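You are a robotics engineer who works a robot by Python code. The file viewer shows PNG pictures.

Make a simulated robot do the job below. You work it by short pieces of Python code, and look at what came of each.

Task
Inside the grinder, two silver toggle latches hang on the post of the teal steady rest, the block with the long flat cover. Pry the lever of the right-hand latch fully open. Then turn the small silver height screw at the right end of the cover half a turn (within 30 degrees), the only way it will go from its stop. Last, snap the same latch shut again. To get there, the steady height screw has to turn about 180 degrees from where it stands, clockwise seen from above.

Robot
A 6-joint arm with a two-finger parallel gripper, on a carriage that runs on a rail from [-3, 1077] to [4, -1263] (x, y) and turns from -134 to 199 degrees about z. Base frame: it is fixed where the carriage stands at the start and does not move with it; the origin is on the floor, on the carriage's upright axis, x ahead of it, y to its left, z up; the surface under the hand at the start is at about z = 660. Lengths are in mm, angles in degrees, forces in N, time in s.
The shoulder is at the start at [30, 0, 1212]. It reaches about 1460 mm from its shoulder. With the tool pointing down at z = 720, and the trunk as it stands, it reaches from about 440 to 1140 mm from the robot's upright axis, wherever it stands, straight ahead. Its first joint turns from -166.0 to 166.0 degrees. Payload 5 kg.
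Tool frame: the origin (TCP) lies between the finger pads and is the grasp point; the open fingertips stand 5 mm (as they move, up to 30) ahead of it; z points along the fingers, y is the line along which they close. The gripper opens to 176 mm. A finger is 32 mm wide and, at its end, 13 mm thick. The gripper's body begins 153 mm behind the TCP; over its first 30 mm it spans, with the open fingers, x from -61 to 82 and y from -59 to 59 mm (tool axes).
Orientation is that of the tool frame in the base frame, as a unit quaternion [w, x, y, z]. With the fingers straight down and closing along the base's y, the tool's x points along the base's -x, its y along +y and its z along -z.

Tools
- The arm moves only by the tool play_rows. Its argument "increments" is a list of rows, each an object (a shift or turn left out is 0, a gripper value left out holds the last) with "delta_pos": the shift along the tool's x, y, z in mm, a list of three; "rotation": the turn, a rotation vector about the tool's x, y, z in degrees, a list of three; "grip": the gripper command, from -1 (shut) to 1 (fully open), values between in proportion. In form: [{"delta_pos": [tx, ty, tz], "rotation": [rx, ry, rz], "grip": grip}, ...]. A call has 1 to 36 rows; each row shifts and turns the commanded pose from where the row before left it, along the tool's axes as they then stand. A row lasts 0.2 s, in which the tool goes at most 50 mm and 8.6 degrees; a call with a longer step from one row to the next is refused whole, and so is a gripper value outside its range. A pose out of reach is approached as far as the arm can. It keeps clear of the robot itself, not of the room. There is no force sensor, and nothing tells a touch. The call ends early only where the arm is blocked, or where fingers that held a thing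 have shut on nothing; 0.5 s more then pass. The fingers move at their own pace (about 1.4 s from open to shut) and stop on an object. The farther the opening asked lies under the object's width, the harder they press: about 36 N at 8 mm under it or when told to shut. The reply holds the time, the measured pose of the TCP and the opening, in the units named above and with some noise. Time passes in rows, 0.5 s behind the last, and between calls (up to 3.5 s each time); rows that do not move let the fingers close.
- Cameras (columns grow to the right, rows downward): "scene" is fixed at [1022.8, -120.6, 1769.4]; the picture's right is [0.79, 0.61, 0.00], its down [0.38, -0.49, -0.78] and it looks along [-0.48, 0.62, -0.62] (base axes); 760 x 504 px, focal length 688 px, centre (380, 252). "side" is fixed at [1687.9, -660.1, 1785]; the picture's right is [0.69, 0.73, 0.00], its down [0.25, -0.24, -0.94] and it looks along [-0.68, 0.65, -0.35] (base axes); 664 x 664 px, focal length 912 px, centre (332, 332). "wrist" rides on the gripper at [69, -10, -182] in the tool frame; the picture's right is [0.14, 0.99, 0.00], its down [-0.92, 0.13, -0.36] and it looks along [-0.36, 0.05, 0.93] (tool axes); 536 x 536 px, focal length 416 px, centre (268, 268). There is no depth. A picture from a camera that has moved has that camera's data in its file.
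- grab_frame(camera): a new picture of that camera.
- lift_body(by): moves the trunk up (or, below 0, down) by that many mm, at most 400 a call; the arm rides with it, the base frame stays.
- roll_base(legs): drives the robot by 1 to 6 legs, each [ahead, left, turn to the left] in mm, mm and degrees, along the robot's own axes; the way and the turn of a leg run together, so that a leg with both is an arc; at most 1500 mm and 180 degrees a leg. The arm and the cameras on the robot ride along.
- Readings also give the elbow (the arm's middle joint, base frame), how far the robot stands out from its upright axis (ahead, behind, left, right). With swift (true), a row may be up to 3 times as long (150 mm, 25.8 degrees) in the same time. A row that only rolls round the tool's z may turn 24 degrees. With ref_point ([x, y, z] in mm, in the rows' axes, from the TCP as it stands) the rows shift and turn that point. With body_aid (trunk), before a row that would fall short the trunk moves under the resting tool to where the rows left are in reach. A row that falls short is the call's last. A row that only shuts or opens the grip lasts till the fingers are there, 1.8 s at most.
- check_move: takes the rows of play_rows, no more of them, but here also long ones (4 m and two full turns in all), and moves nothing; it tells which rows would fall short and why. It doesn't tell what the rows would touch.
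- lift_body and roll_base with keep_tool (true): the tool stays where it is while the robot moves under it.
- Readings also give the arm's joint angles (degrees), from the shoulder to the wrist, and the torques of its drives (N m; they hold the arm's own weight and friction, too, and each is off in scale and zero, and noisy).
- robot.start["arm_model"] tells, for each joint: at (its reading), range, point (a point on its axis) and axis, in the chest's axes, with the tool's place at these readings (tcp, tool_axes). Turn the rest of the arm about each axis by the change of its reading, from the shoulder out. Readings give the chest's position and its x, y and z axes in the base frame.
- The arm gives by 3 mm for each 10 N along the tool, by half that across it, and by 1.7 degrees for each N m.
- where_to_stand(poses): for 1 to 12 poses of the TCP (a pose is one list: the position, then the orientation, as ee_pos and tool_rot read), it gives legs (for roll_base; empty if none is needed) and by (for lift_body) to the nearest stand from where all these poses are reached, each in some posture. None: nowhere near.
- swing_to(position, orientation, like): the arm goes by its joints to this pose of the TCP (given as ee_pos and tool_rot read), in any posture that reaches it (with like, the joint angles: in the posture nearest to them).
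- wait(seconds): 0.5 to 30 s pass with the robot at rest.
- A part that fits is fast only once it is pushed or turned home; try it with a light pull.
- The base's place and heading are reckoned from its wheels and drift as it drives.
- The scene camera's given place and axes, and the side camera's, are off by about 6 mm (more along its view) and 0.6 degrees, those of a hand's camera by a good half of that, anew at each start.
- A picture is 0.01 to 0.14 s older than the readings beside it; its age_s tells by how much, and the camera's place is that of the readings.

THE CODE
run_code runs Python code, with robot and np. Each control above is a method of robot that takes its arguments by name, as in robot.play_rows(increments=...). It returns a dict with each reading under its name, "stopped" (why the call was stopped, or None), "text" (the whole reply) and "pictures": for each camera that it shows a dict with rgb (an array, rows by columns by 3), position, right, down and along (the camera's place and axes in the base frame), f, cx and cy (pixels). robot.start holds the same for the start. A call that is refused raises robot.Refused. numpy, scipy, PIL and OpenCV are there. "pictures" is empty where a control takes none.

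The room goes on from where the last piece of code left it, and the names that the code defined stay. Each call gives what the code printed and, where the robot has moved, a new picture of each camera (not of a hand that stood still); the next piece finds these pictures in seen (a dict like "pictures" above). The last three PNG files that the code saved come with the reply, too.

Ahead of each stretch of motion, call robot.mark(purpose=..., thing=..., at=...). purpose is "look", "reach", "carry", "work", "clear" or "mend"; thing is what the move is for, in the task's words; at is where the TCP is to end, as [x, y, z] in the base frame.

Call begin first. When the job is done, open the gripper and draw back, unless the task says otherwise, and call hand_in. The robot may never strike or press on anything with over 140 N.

Request:
begin()

```text
The code runs in /workdir/runs/start0.
time_s: 0.0
ee_pos: [667.1, 358.0, 1526.6]
tool_rot: [0.0, 0.0, 1.0, -0.001]
grip_width: 176.2
joint angles: [-29.3, 19.6, 0.0, 69.7, 0.0, 90.7, 29.3]
joint torques: [-2.05, -62.26, 2.07, -32.61, 0.67, 0.53, 0.1]
elbow: [255.3, 129.0, 1808.5]
trunk travel left (down, up): [-179.0, 171.0]
robot x, y, heading: [-1.9, 3.0, -0.1]
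stands out: [727.0, 247.0, 1307.0, 1493.0]
chest position: [-0.7, 0.8, 1211.1]
chest axes: [[1.0, 0.0, 0.0], [0.0, 1.0, 0.0], [0.0, 0.0, 1.0]]
at 0 s; pictures: scene, wrist, side
```

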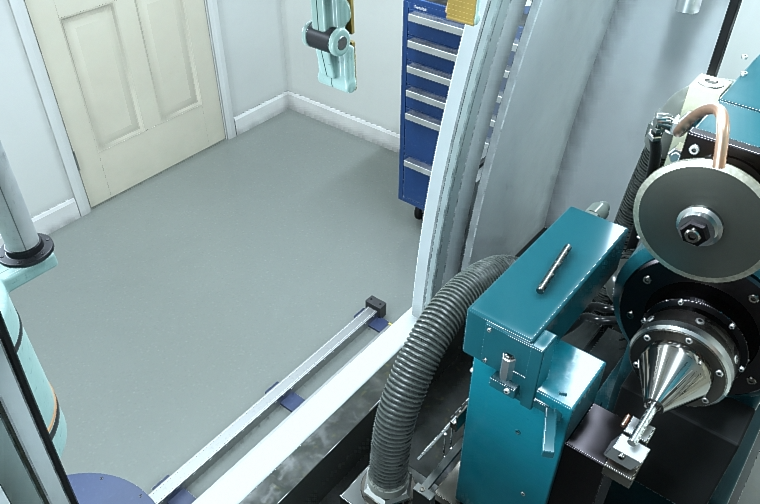

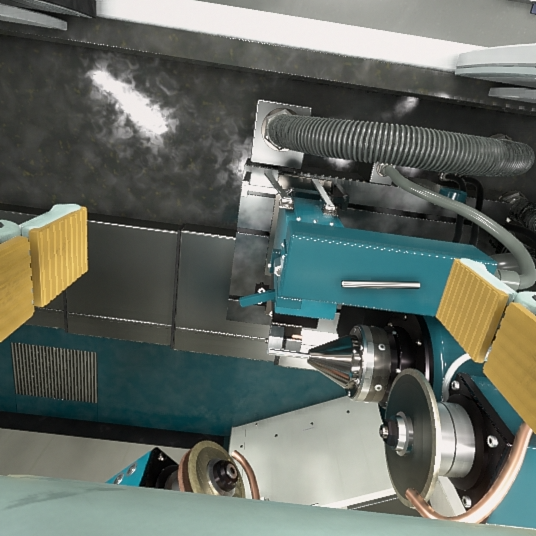

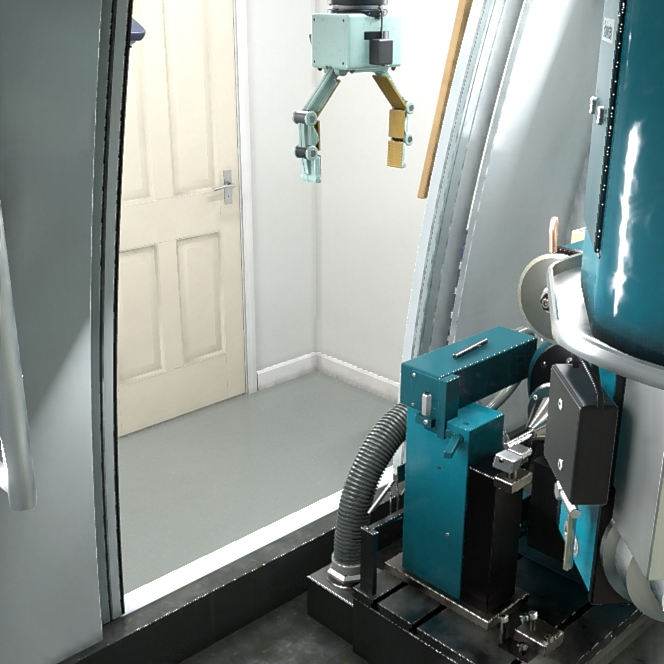

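```python
import numpy as np, cv2
from PIL import Image
s=robot.start
for k,v in s.items():
    if k!='pictures': print(k, v)
for k,p in s['pictures'].items():
    print(k,{a:b for a,b in p.items() if a!='rgb'})
def crop(p,box,name,z=4):
    im=Image.fromarray(p['rgb']).crop(box)
    im=im.resize((im.width*z,im.height*z),Image.LANCZOS); im.save(name)
P0=s['pictures']
crop(P0['scene'],(380,280,640,504),'a.png',4)
crop(P0['wrist'],(220,140,400,340),'b.png',5)
crop(P0['side'],(340,320,540,600),'c.png',4)
```

```text
stopped None
text time_s: 0.0
ee_pos: [667.1, 358.0, 1526.6]
tool_rot: [0.0, 0.0, 1.0, -0.001]
grip_width: 176.2
joint angles: [-29.3, 19.6, 0.0, 69.7, 0.0, 90.7, 29.3]
joint torques: [-2.05, -62.26, 2.07, -32.61, 0.67, 0.53, 0.1]
elbow: [255.3, 129.0, 1808.5]
trunk travel left (down, up): [-179.0, 171.0]
robot x, y, heading: [-1.9, 3.0, -0.1]
stands out: [727.0, 247.0, 1307.0, 1493.0]
chest position: [-0.7, 0.8, 1211.1]
chest axes: [[1.0, 0.0, 0.0], [0.0, 1.0, 0.0], [0.0, 0.0, 1.0]]
time_s 0.0
ee_pos [667.1, 358.0, 1526.6]
tool_rot [0.0, 0.0, 1.0, -0.001]
grip_width 176.2
joint angles [-29.3, 19.6, 0.0, 69.7, 0.0, 90.7, 29.3]
joint torques [-2.05, -62.26, 2.07, -32.61, 0.67, 0.53, 0.1]
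elbow [255.3, 129.0, 1808.5]
trunk travel left (down, up) [-179.0, 171.0]
robot x, y, heading [-1.9, 3.0, -0.1]
stands out [727.0, 247.0, 1307.0, 1493.0]
chest position [-0.7, 0.8, 1211.1]
chest axes [[1.0, 0.0, 0.0], [0.0, 1.0, 0.0], [0.0, 0.0, 1.0]]
arm_model {'at': [-29.35, 19.59, 0.0, 69.68, 0.0, 90.73, 29.33], 'range': [[-164.0, 164.0], [-84.0, 118.0], [0.0, 0.0], [2.0, 147.0], [-164.0, 164.0], [-115.0, 115.0], [-172.0, 172.0]], 'point': [[30.0, 0.0, -178.0], [30.0, 0.0, 0.0], [87.0, 32.0, 183.6], [256.9, 127.6, 596.9], [387.6, 201.0, 643.8], [666.4, 357.8, 647.8], [666.3, 357.8, 577.8]], 'axis': [[0.0, 0.0, -1.0], [-0.4901, 0.8717, 0.0], [0.0, 0.0, 0.0], [-0.4901, 0.8717, 0.0], [0.8716, 0.4901, 0.0127], [-0.4901, 0.8717, 0.0], [-0.0001, -0.0001, -1.0]], 'slides': [False, False, False, False, False, False, False], 'tcp': [666.3, 357.8, 314.9], 'tool_axes': [[-1.0, -0.0003, 0.0001], [-0.0003, 1.0, -0.0001], [-0.0001, -0.0001, -1.0]]}
scene {'position': array([1022.8, -120.6, 1769.4]), 'right': array([0.7897, 0.6135, 0.    ]), 'down': array([ 0.3831, -0.4931, -0.7811]), 'along': array([-0.4792,  0.6168, -0.6244]), 'f': 688.0, 'cx': 380.0, 'cy': 252.0, 'age_s': 0.038}
wrist {'position': array([ 597.2,  348.1, 1707.6]), 'right': array([-1.397e-01,  9.902e-01,  3.000e-04]), 'down': array([0.9226, 0.13  , 0.3632]), 'along': array([ 0.3595,  0.0511, -0.9318]), 'f': 415.6, 'cx': 268.0, 'cy': 268.0, 'age_s': 0.05}
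side {'position': array([1687.9, -660.1, 1785. ]), 'right': array([0.6886, 0.7251, 0.    ]), 'down': array([ 0.2525, -0.2398, -0.9374]), 'along': array([-0.6797,  0.6455, -0.3483]), 'f': 912.2, 'cx': 332.0, 'cy': 332.0, 'age_s': 0.036}
at 0 s; pictures: a.png, b.png, c.png
```

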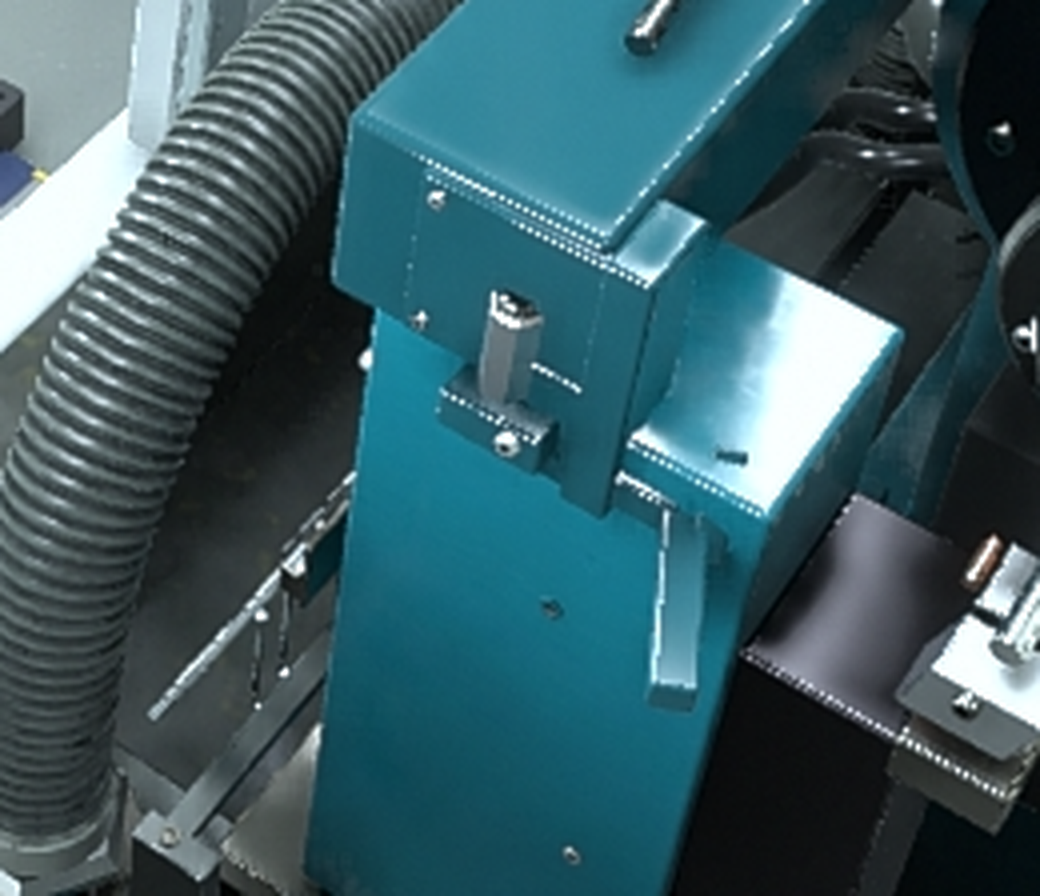

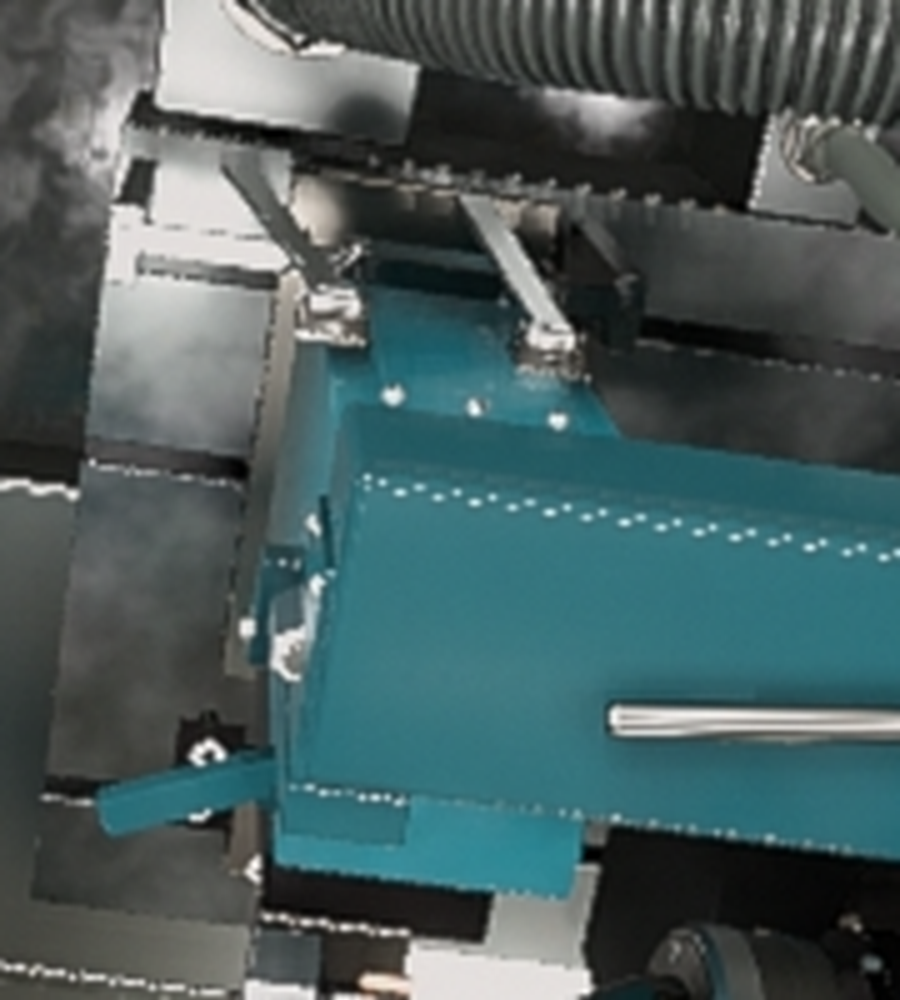

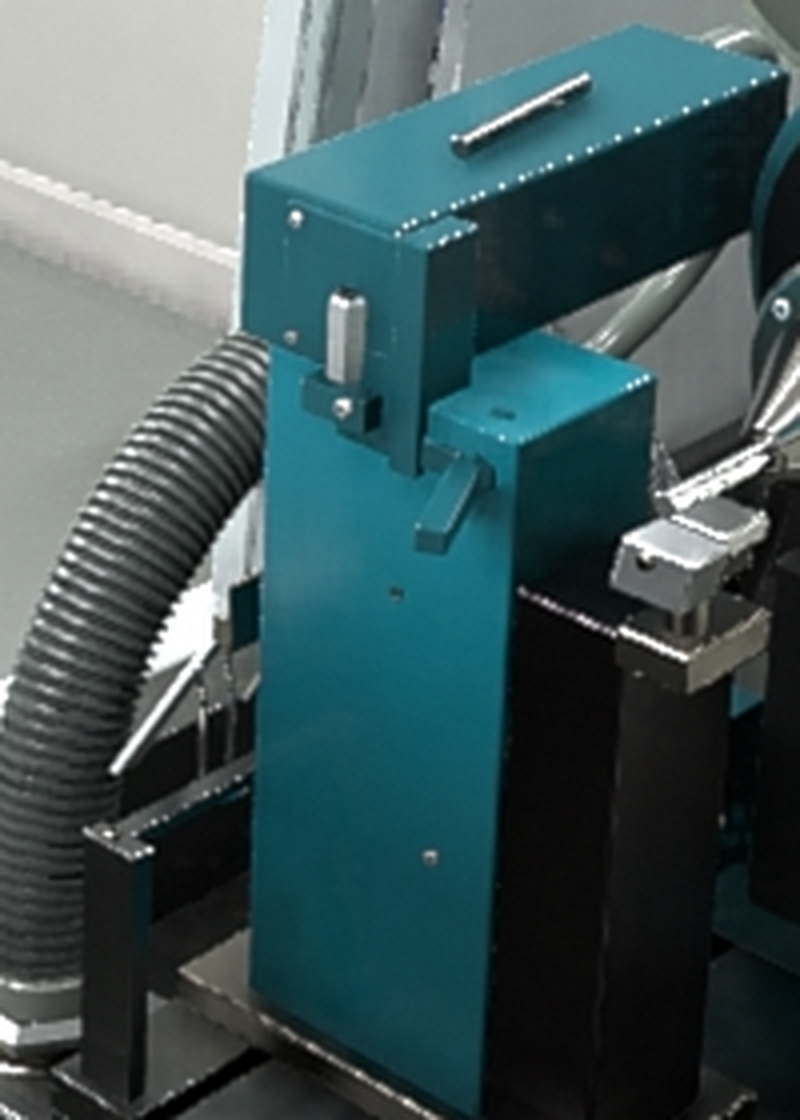

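```python
def avg(cam,n=8):
    fs=[robot.grab_frame(camera=cam)['pictures'][cam] for _ in range(n)]
    p=dict(fs[-1]); p['rgb']=np.mean([f['rgb'].astype(float) for f in fs],0).round().astype(np.uint8)
    for k in ('position','right','down','along'): p[k]=np.mean([f[k] for f in fs],0)
    return p
A={c:avg(c) for c in ('scene','side','wrist')}
def ray(p,u,v):
    d=np.array(p['along'])+np.array(p['right'])*(u-p['cx'])/p['f']+np.array(p['down'])*(v-p['cy'])/p['f']
    return np.array(p['position'],float),d/np.linalg.norm(d)
def proj(p,X):
    d=np.array(X,float)-p['position']; z=d@p['along']
    return np.stack([p['cx']+p['f']*(d@p['right'])/z, p['cy']+p['f']*(d@p['down'])/z],-1)
def tri(obs):
    M=np.zeros((3,3));b=np.zeros(3)
    for p,u,v in obs:
        o,d=ray(p,u,v); N=np.eye(3)-np.outer(d,d); M+=N;b+=N@o
    X=np.linalg.solve(M,b)
    return X.round(1),[ (proj(p,X)-[u,v]).round(1).tolist() for p,u,v in obs]
from PIL import ImageDraw
def gcrop(p,box,name,z=8,step=10,pts=None,gamma=1.0):
    a=p['rgb']
    if gamma!=1: a=(255*(a/255.)**gamma).astype(np.uint8)
    im=Image.fromarray(a).crop(box)
    im=im.resize((im.width*z,im.height*z),Image.BICUBIC)
    d=ImageDraw.Draw(im)
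    for x in range((box[0]//step+1)*step,box[2],step):
        d.line([((x-box[0])*z,0),((x-box[0])*z,8)],fill='yellow'); d.text(((x-box[0])*z+2,8),str(x),fill='yellow')
    for y in range((box[1]//step+1)*step,box[3],step):
        d.line([(0,(y-box[1])*z),(8,(y-box[1])*z)],fill='yellow'); d.text((10,(y-box[1])*z-4),str(y),fill='yellow')
    if pts is not None:
        for X in pts:
            u,v=proj(p,X); u=(u-box[0])*z; v=(v-box[1])*z
            d.ellipse([u-2,v-2,u+2,v+2],outline='red')
    im.save(name)
gcrop(A['scene'],(400,380,500,504),'a.png',9,gamma=.7)
gcrop(A['wrist'],(250,155,360,235),'b.png',10,gamma=.8)
gcrop(A['side'],(350,445,430,545),'c.png',10,gamma=.7)
print(robot.grab_frame(camera='side')['text'])
```

```text
taken
at 0 s; pictures: a.png, b.png, c.png
```

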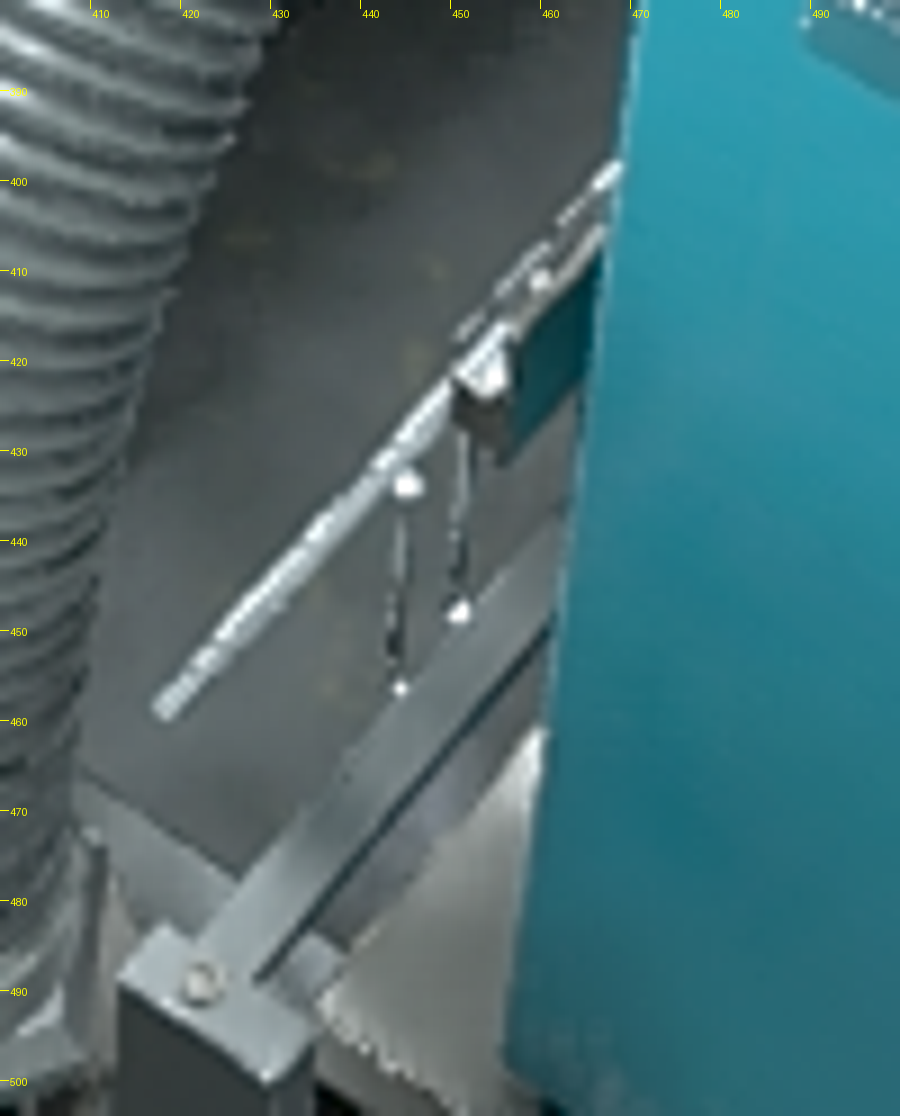

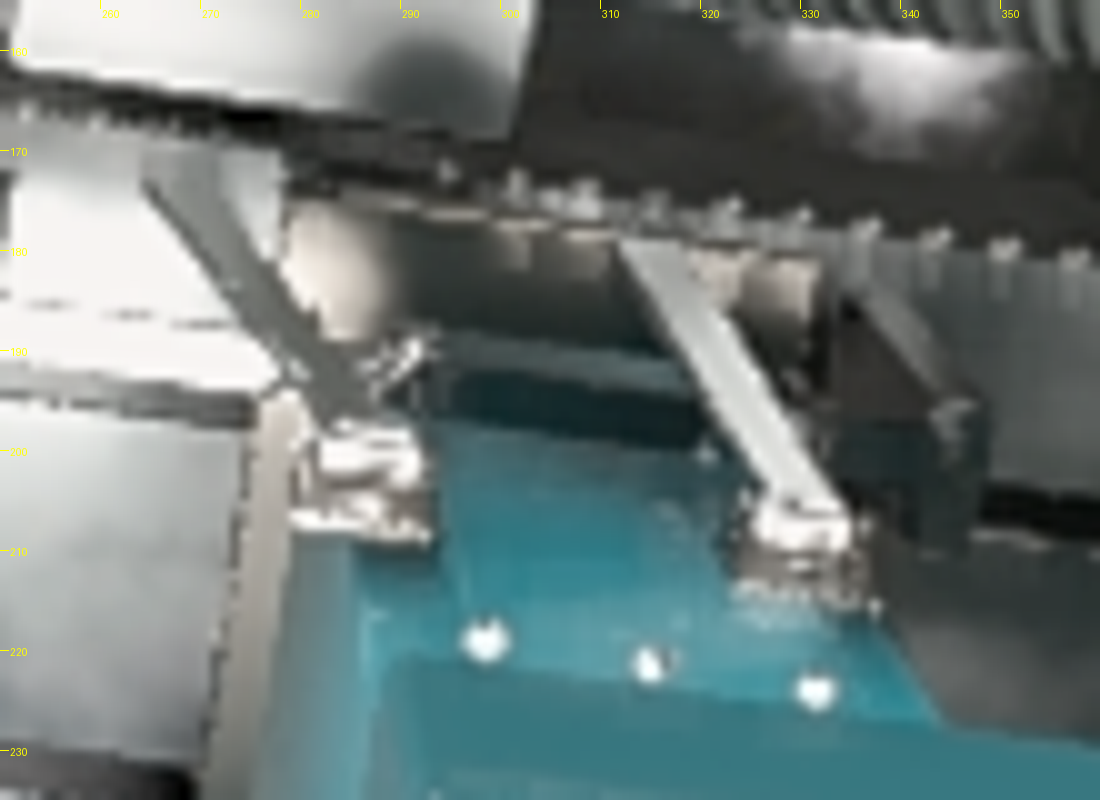

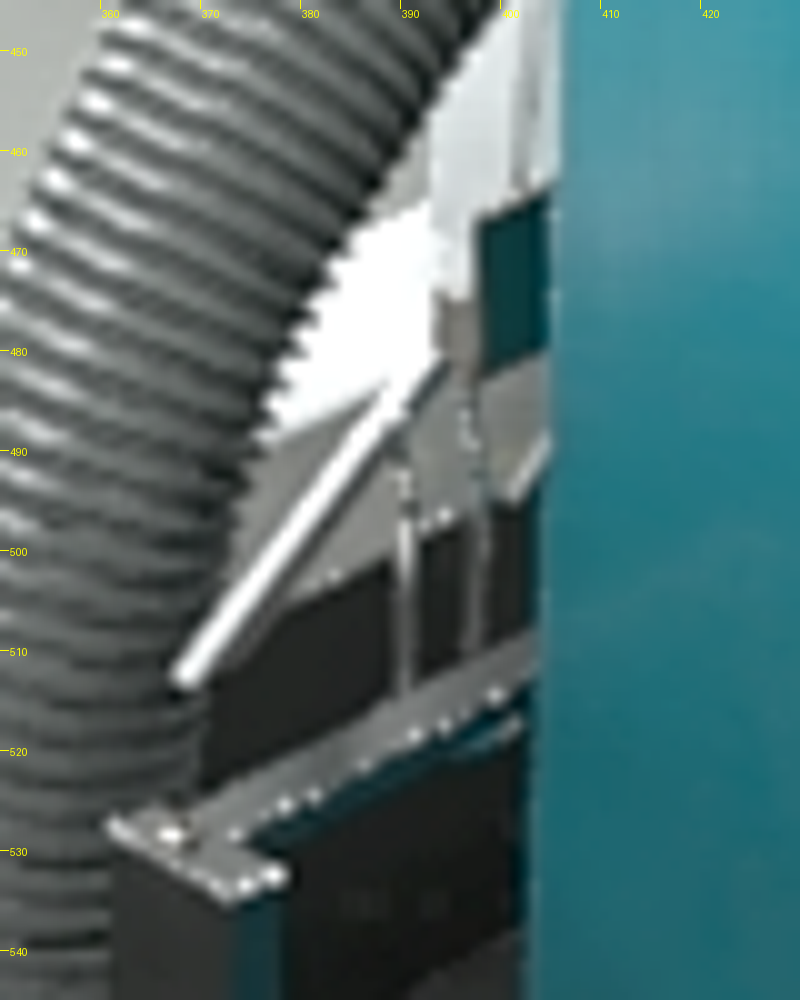

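```python
sc,sd,w0=A['scene'],A['side'],A['wrist']
print('tip',tri([(sc,418,459),(sd,368.5,513),(w0,267.5,172.5)]))
print('tip2',tri([(sc,418,459),(sd,368.5,513)]))
print('root',tri([(sc,450,423),(sd,392.5,480),(w0,285,197)]))
print('screw top',tri([(sc,509,355.5),(sd,426.7,393),(w0,278.5,271.5)]))
print('post bolt',tri([(sc,422.5,489),(sd,367,528.3)]))
gcrop(A['scene'],(460,295,570,415),'a.png',9,gamma=.8)
gcrop(A['wrist'],(235,215,335,325),'b.png',10,gamma=.8)
gcrop(A['side'],(395,355,485,465),'c.png',10,gamma=.8)
```

```text
tip (array([709.3, 365.5, 920.5]), [[-2.4, 5.9], [2.6, -3.2], [1.2, -1.2]])
tip2 (array([697.1, 379.9, 903.9]), [[-3.9, 1.4], [3.2, -0.7]])
root (array([736. , 399.6, 986.7]), [[-2.7, 7.0], [3.5, -4.1], [1.0, -1.9]])
screw top (array([ 805.5,  395. , 1176.2]), [[-3.4, 5.7], [1.5, -3.0], [2.0, 0.3]])
post bolt (array([729.9, 343.6, 903. ]), [[-4.5, 1.6], [3.7, -0.8]])
at 0 s; pictures: a.png, b.png, c.png
```

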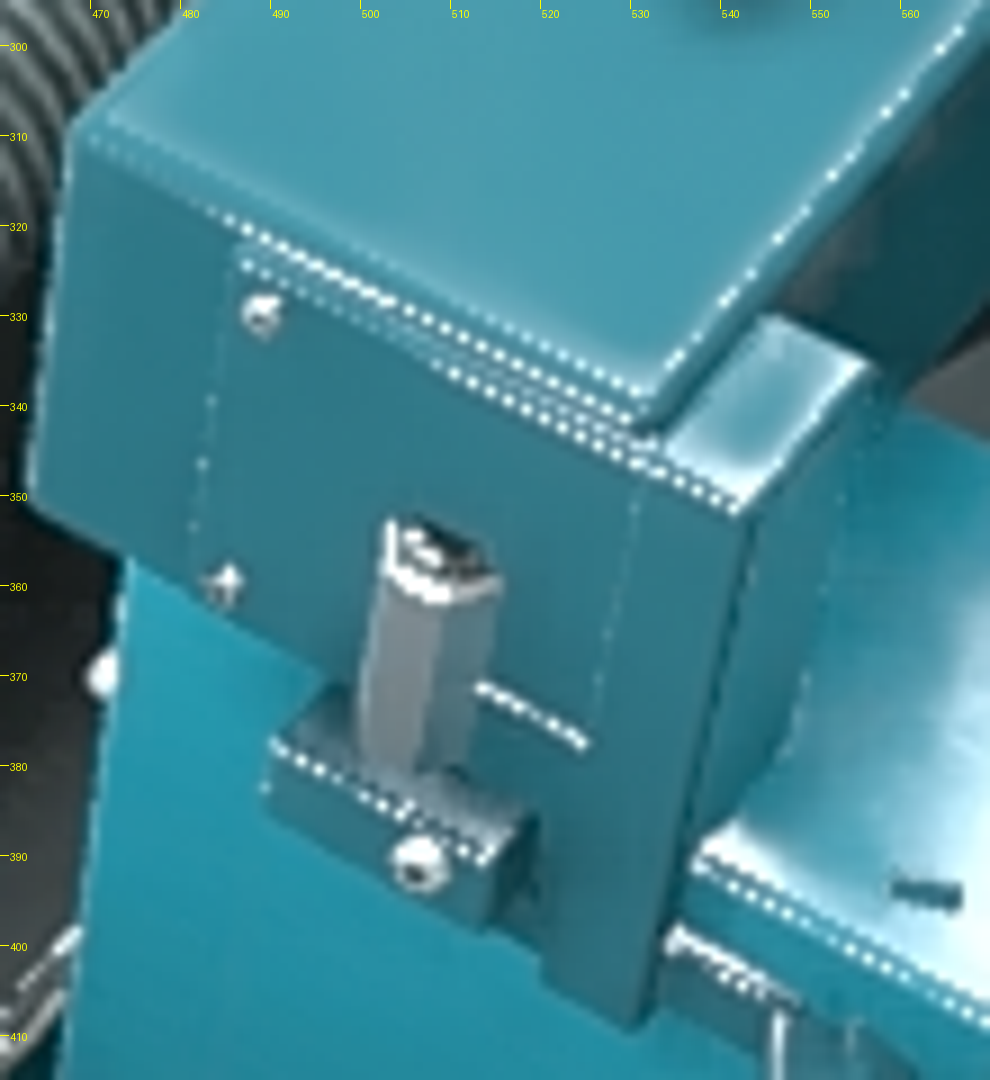

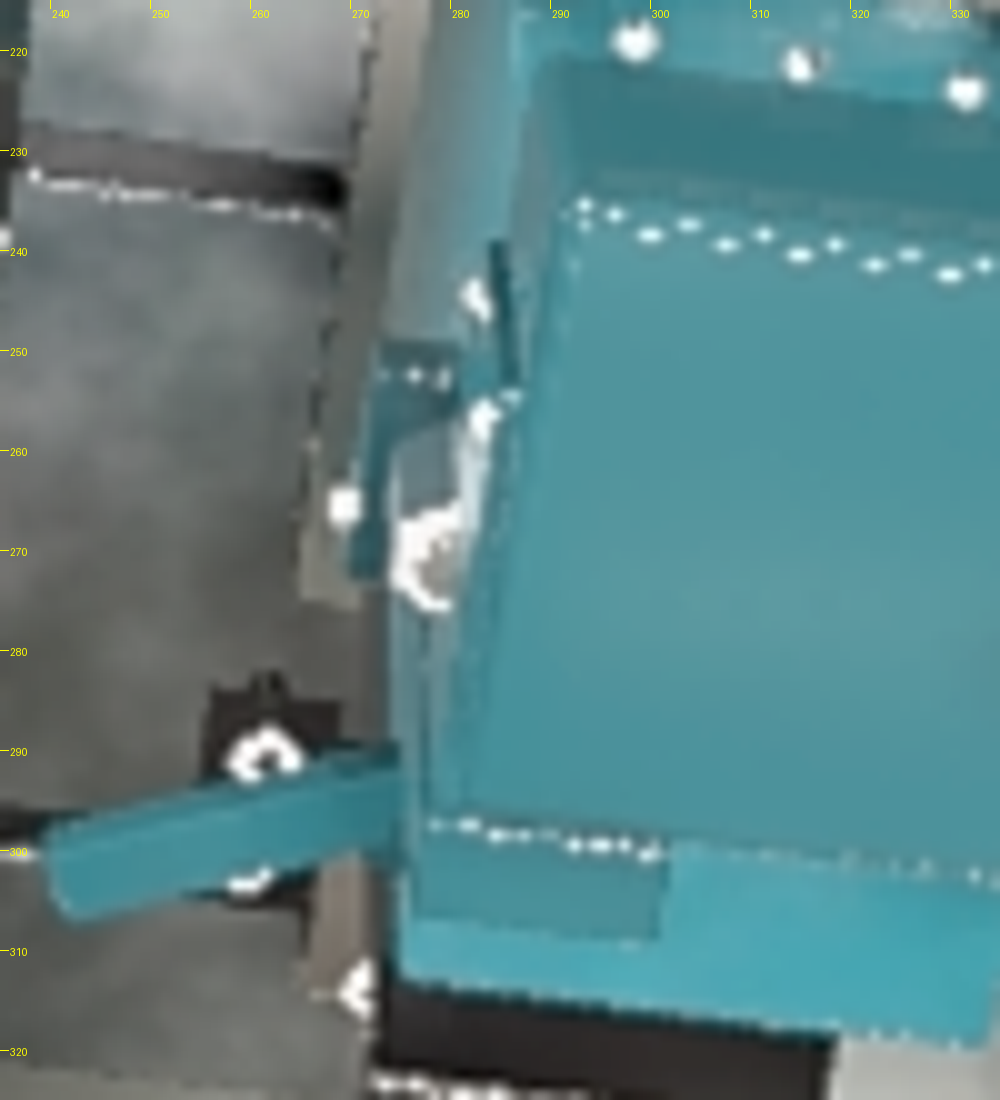

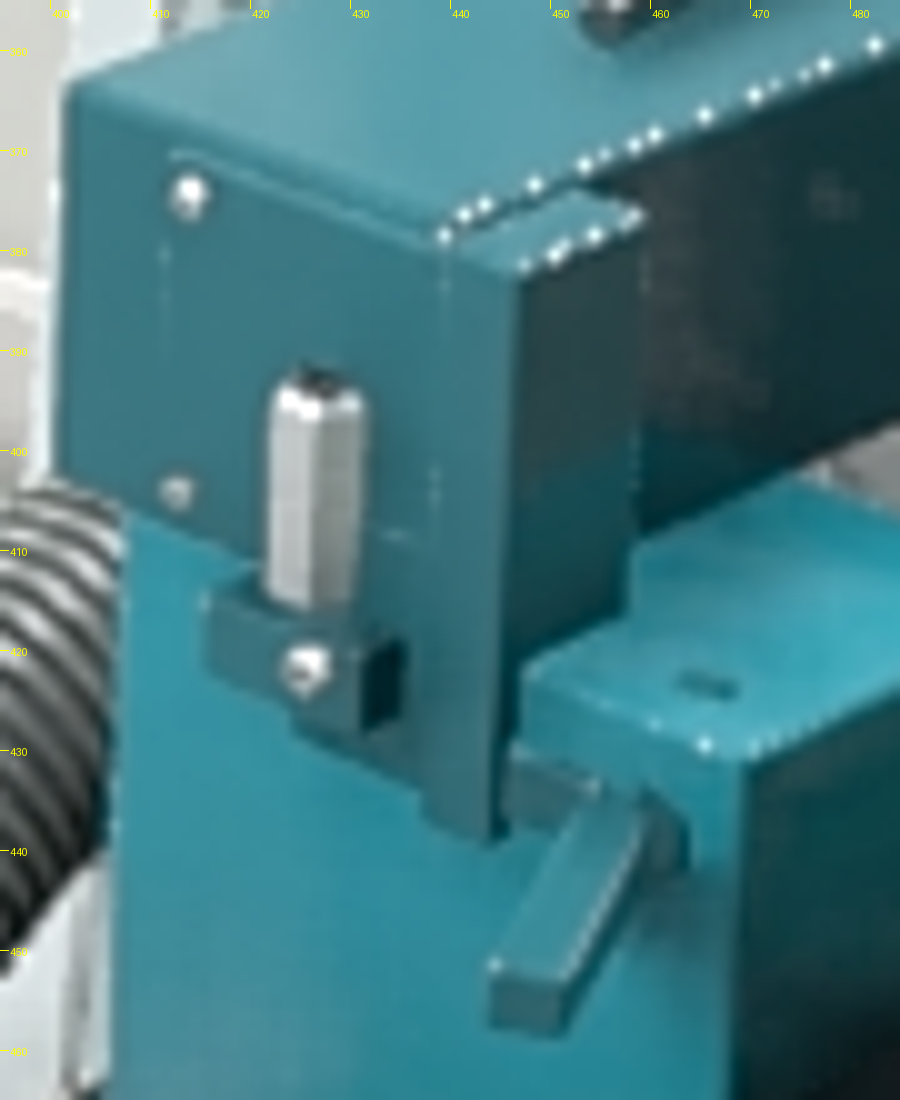

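```python
gcrop(sd,(280,0,440,200),'a.png',6,gamma=1)
gcrop(sc,(280,0,500,110),'b.png',5,gamma=1)
gcrop(w0,(0,0,536,536),'c.png',2,step=50,gamma=.7)
```

```text
at 0 s; pictures: a.png, b.png, c.png
```

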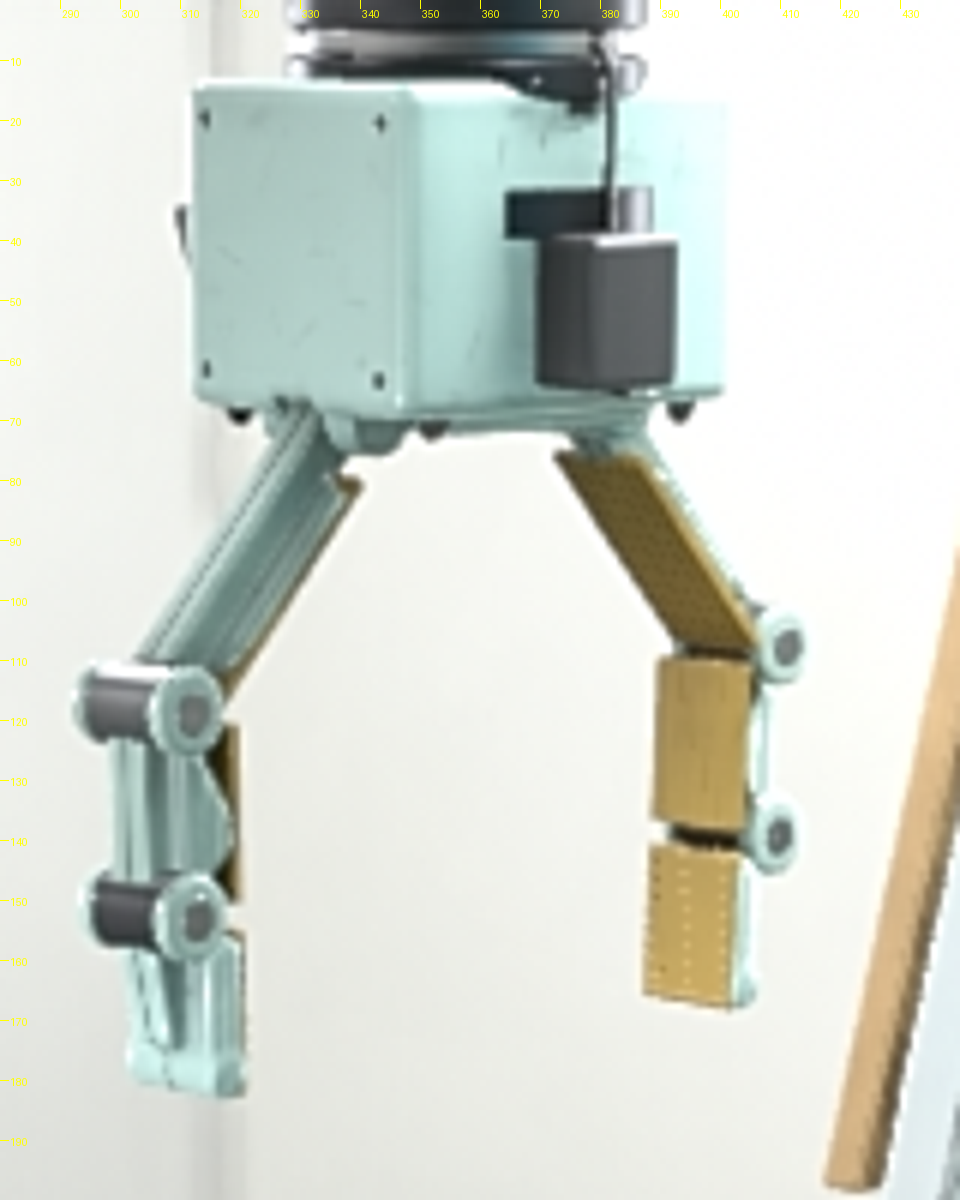

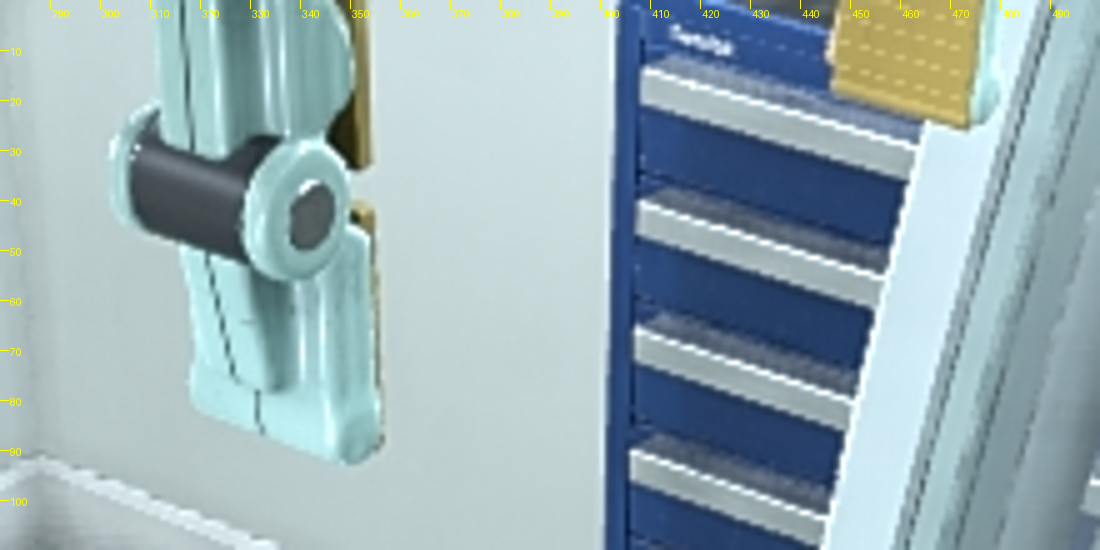

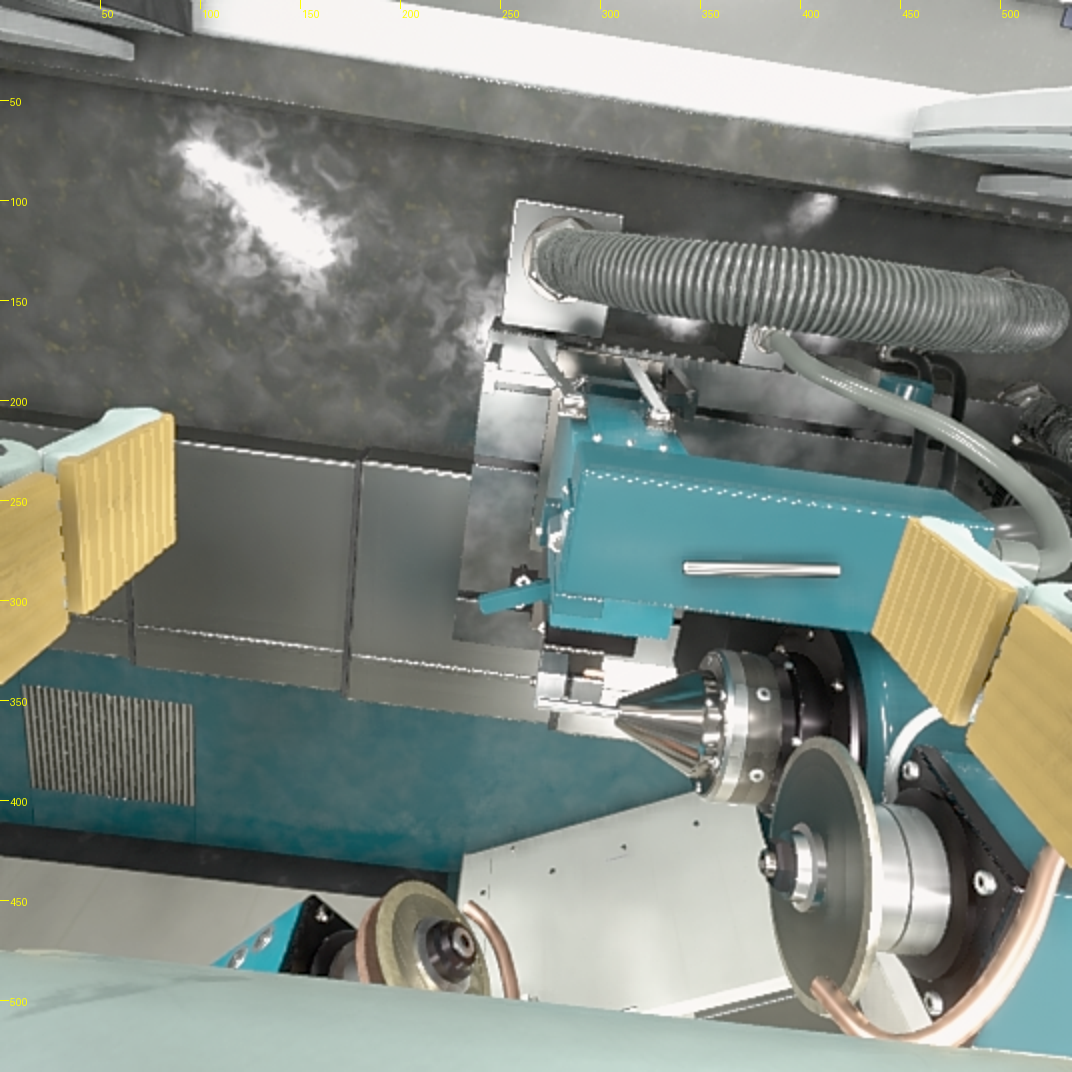

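```python
from scipy.spatial.transform import Rotation as Rot
from scipy.optimize import least_squares
def q2R(q): return Rot.from_quat([q[1],q[2],q[3],q[0]]).as_matrix()
def R2q(R): q=Rot.from_matrix(R).as_quat(); return [q[3],q[0],q[1],q[2]]
def camR(p):
    M=np.stack([p['right'],p['down'],p['along']],1); U,_,V=np.linalg.svd(M); return U@V
def corr(p,x):
    R=camR(p); q=dict(p); q['position']=np.array(p['position'])+R@x[3:6]
    R=R@Rot.from_rotvec(np.radians(x[:3])).as_matrix()
    q['right'],q['down'],q['along']=R.T
    return q
F={'sc':('scene',sc),'sd':('side',sd),'w0':('wrist',w0)}
L={'S1':{'sc':(489,329.7),'sd':(414,374.3),'w0':(283.3,256.7)},
'S2':{'sc':(484.7,360),'sd':(412.6,404),'w0':(282.3,244.8)},
'S3':{'sc':(506.5,391),'sd':(425.6,422),'w0':(269.4,265.4)},
'top':{'sc':(509,356.5),'sd':(426.7,393.5),'w0':(278.8,271.3)},
'c1':{'sc':(468.5,308.5),'sd':(401.8,363.5),'w0':(291,233)},
'c2':{'sc':(531.5,341),'sd':(439,379),'w0':(281,296.5)},
'c3':{'sc':(542.5,352),'sd':(446.5,382.5),'w0':(276.5,306)},
'tip':{'sc':(418,459),'sd':(368.5,513),'w0':(267.5,172.5)},
'root':{'sc':(450,423),'sd':(392.5,480),'w0':(285,197)},
'pin1':{'sc':(540.5,289.5),'sd':(455,356),'w0':(342,284)},
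'pin2':{'sc':(568.5,246),'sd':(487,340),'w0':(420,285.5)},
'tl':{'sd':(447.7,452.3),'w0':(241,303),'sc':(548.5,451.5)},
'bolt':{'sc':(422.5,489),'sd':(367,528.3)},
}
T0=np.array(s['ee_pos']);R0=q2R(s['tool_rot'])
K=[(T0+R0@[16,88,5],{'sc':(446,18),'sd':(387,165.8),'w0':(454,259)}),
(T0+R0@[-16,88,5],{'sc':(474,25.5),'sd':(401.5,168),'w0':(436,317)}),
(T0+R0@[-16,-88,5],{'sc':(356.5,89),'sd':(321,182),'w0':(88,270)}),
(T0+R0@[16,-88,5],{'w0':(87,207)})]
for X,o in K:
    print({k:(proj(F[k][1],X)-v).round(1).tolist() for k,v in o.items()})
def BA(verbose=True,ks=1.5):
    names=list(L); wf=[k for k in F if F[k][0]=='wrist']
    x0=np.concatenate([np.zeros(18+6*len(wf))]+[tri([(F[k][1],*v) for k,v in L[n].items()])[0] for n in names])
    def cams(x):
        C={}
        for k,(c,p) in F.items():
            i={'scene':0,'side':6,'wrist':12}[c]; C[k]=corr(p,x[i:i+6])
            if c=='wrist': j=18+6*wf.index(k); C[k]=corr(C[k],x[j:j+6])
        return C
    n0=18+6*len(wf)
    sig=np.array([.4]*3+[5]*3+[.4]*3+[5]*3+[.25]*3+[2.5]*3+([.05]*3+[.25]*3)*len(wf))
    def res(x):
        C=cams(x); r=[x[:n0]/sig]
        for i,n in enumerate(names):
            for k,v in L[n].items(): r.append((proj(C[k],x[n0+3*i:n0+3*i+3])-v)/.6)
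        for X,o in K:
            for k,v in o.items(): r.append((proj(C[k],X)-v)/ks)
        return np.concatenate(r)
    so=least_squares(res,x0,loss='soft_l1'); x=so.x; C=cams(x)
    Pt={n:x[n0+3*i:n0+3*i+3] for i,n in enumerate(names)}
    if verbose:
        print(x[:18].reshape(3,6).round(2))
        for n in names: print(n,Pt[n].round(1),{k:(proj(C[k],Pt[n])-v).round(1).tolist() for k,v in L[n].items()})
        for X,o in K: print({k:(proj(C[k],X)-v).round(1).tolist() for k,v in o.items()})
    return C,Pt,{'scene':x[:6],'side':x[6:12],'wrist':x[12:18]}
C,Pt,CX=BA()
```

```text
{'sc': [-11.5, 4.0], 'sd': [-1.8, -2.9], 'w0': [1.7, -1.8]}
{'sc': [-12.2, 3.9], 'sd': [-2.0, -2.6], 'w0': [0.5, -0.6]}
{'sc': [-11.8, 3.6], 'sd': [-0.6, -2.6], 'w0': [-5.7, 1.3]}
{'w0': [-6.2, -0.5]}
[[-0.49 -0.37 -0.48 -5.11  0.22 -6.77]
 [ 0.14 -0.05 -0.29 -0.59 -1.21  6.32]
 [ 0.24 -0.08 -0.22 -0.66  0.75 -3.73]]
S1 [ 773.   391.7 1200.8] {'sc': [0.1, -0.2], 'sd': [-0.3, 0.3], 'w0': [-0.0, 0.1]}
S2 [ 773.1  391.9 1148.3] {'sc': [0.1, 0.1], 'sd': [0.2, -0.2], 'w0': [-0.1, -0.2]}
S3 [ 812.8  379.2 1132.9] {'sc': [0.1, -0.1], 'sd': [-0.2, 0.1], 'w0': [0.0, 0.0]}
top [ 803.2  390.8 1176.7] {'sc': [-0.0, -0.2], 'sd': [0.0, 0.2], 'w0': [-0.1, 0.0]}
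c1 [ 739.5  397.5 1209.2] {'sc': [-0.5, 0.5], 'sd': [-0.6, -0.2], 'w0': [1.3, 1.8]}
c2 [ 824.2  396.2 1210.9] {'sc': [0.0, 0.4], 'sd': [0.8, -1.8], 'w0': [-0.1, -0.6]}
c3 [ 840.8  392.7 1207.9] {'sc': [0.4, -0.1], 'sd': [-0.2, 0.0], 'w0': [-0.1, -0.3]}
tip [707.9 359.4 923.2] {'sc': [0.3, -0.5], 'sd': [0.1, 0.3], 'w0': [-0.6, -0.2]}
root [733.4 395.  988.4] {'sc': [0.0, 0.5], 'sd': [1.3, -0.7], 'w0': [-0.2, -1.7]}
pin1 [ 793.4  471.3 1218.1] {'sc': [-0.4, 0.1], 'sd': [0.0, 0.0], 'w0': [0.2, 0.4]}
pin2 [ 781.2  571.9 1216.7] {'sc': [0.2, -0.2], 'sd': [-0.8, 0.5], 'w0': [0.1, 0.2]}
tl [ 888.1  345.2 1118.6] {'sd': [-0.5, 0.2], 'w0': [0.2, 0.4], 'sc': [-0.0, -0.1]}
bolt [740.9 323.1 923.7] {'sc': [-0.3, 0.1], 'sd': [0.5, -0.1]}
{'sc': [-0.4, -0.0], 'sd': [0.4, -0.2], 'w0': [0.3, -0.7]}
{'sc': [-1.2, 0.0], 'sd': [0.2, 0.1], 'w0': [-0.6, -0.5]}
{'sc': [0.6, -1.1], 'sd': [1.3, -0.2], 'w0': [-0.3, 0.8]}
{'w0': [-0.1, 0.2]}
at 0 s; pictures: none, as the robot has not moved
```

```python
def onplane(p,u,v,ax,val):
    o,d=ray(p,u,v); return (o+d*(val-o[ax])/d[ax]).round(1)
S,D,W=C['sc'],C['sd'],C['w0']
print('hose base',tri([(S,388,486),(D,345,566),(W,282,130)]))
for uv in [(349,520),(357,485),(372,452),(395,420)]: print('hose sd',onplane(D,*uv,0,640))
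for uv in [(392,440),(403,385),(425,340),(465,290),(505,266)]: print('hose sc',onplane(S,*uv,0,640), proj(W,onplane(S,*uv,0,640)))
print('door L base',tri([(S,413,315),(W,457,62)]))
for uv in [(413,315),(300,408),(200,495)]: print('sill outer',[onplane(S,*uv,2,z) for z in (700,750,800)])
for uv in [(125,595),(335,495)]: print('sill outer sd',[onplane(D,*uv,2,z) for z in (700,750,800)])
for uv in [(150,0),(460,52),(100,18),(450,75),(100,48),(450,105)]: print('sill w',[onplane(W,*uv,2,z) for z in (700,750,800)])
for uv in [(125,610),(119,400),(120,200),(130,0)]: print('door R',[onplane(D,*uv,1,y) for y in (-50,0)])
print('post corners',[onplane(D,*uv,1,397) for uv in [(407,408),(403,568),(469,431),(461,598)]])
gcrop(sd,(0,0,664,664),'a.png',2,step=50,gamma=.7)
gcrop(sc,(0,0,760,504),'b.png',2,step=50,gamma=.7)
```

```text
hose base (array([636.7, 378.5, 765.6]), [[-1.7, -2.4], [2.3, 1.2], [-1.4, -0.1]])
hose sd [640.  378.2 870.7]
hose sd [640.  397.8 936.9]
hose sd [640.  435.9 991.5]
hose sd [ 640.   496.4 1037.1]
hose sc [640.  387.  877.9] [286.31330342 135.24959087]
hose sc [640.  411.  985.3] [302.9474614  141.31165478]
hose sc [ 640.   462.5 1038. ] [337.99308609 148.7420566 ]
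hose sc [ 640.   566.  1063.2] [407.46125317 160.35813909]
hose sc [ 640.   694.4 1026.4] [477.70477763 169.34581333]
door L base (array([456.9, 701. , 795.8]), [[1.6, -0.3], [-0.9, -1.5]])
sill outer [array([399.3, 779.3, 700. ]), array([428.3, 737. , 750. ]), array([457.3, 694.8, 800. ])]
sill outer [array([380.2, 436.6, 700. ]), array([410.1, 410.3, 750. ]), array([440., 384., 800.])]
sill outer [array([374. , 194.2, 700. ]), array([404.2, 179.2, 750. ]), array([434.4, 164.2, 800. ])]
sill outer sd [array([342.6,  68.7, 700. ]), array([404.4,  35.3, 750. ]), array([466.2,   1.9, 800. ])]
sill outer sd [array([346.3, 622.8, 700. ]), array([407.9, 563.8, 750. ]), array([469.6, 504.8, 800. ])]
sill w [array([423.6,  70.7, 700. ]), array([432.1,  84.4, 750. ]), array([440.7,  98.1, 800. ])]
sill w [array([425.1, 741.3, 700. ]), array([433.6, 721.8, 750. ]), array([442.1, 702.3, 800. ])]
sill w [array([471.6, -32.8, 700. ]), array([477.7, -14. , 750. ]), array([483.9,   4.8, 800. ])]
sill w [array([472.1, 733.3, 700. ]), array([478.3, 714.3, 750. ]), array([484.4, 695.2, 800. ])]
sill w [array([528.7, -32.9, 700. ]), array([532.1, -14.1, 750. ]), array([535.4,   4.7, 800. ])]
sill w [array([531.8, 751.8, 700. ]), array([535. , 731.8, 750. ]), array([538.2, 711.8, 800. ])]
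door R [array([557.7, -50. , 846.1]), array([464.9,   0. , 768.8])]
door R [array([ 595.1,  -50. , 1232.5]), array([ 505.4,    0. , 1187. ])]
door R [array([ 641. ,  -50. , 1533.2]), array([ 555.1,    0. , 1512.5])]
door R [array([ 698.3,  -50. , 1778.2]), array([ 617.1,    0. , 1777.7])]
post corners [array([ 756.3,  397. , 1133.2]), array([760.5, 397. , 817.9]), array([ 888.2,  397. , 1138.3]), array([893.4, 397. , 825.3])]
at 0 s; pictures: a.png, b.png
```

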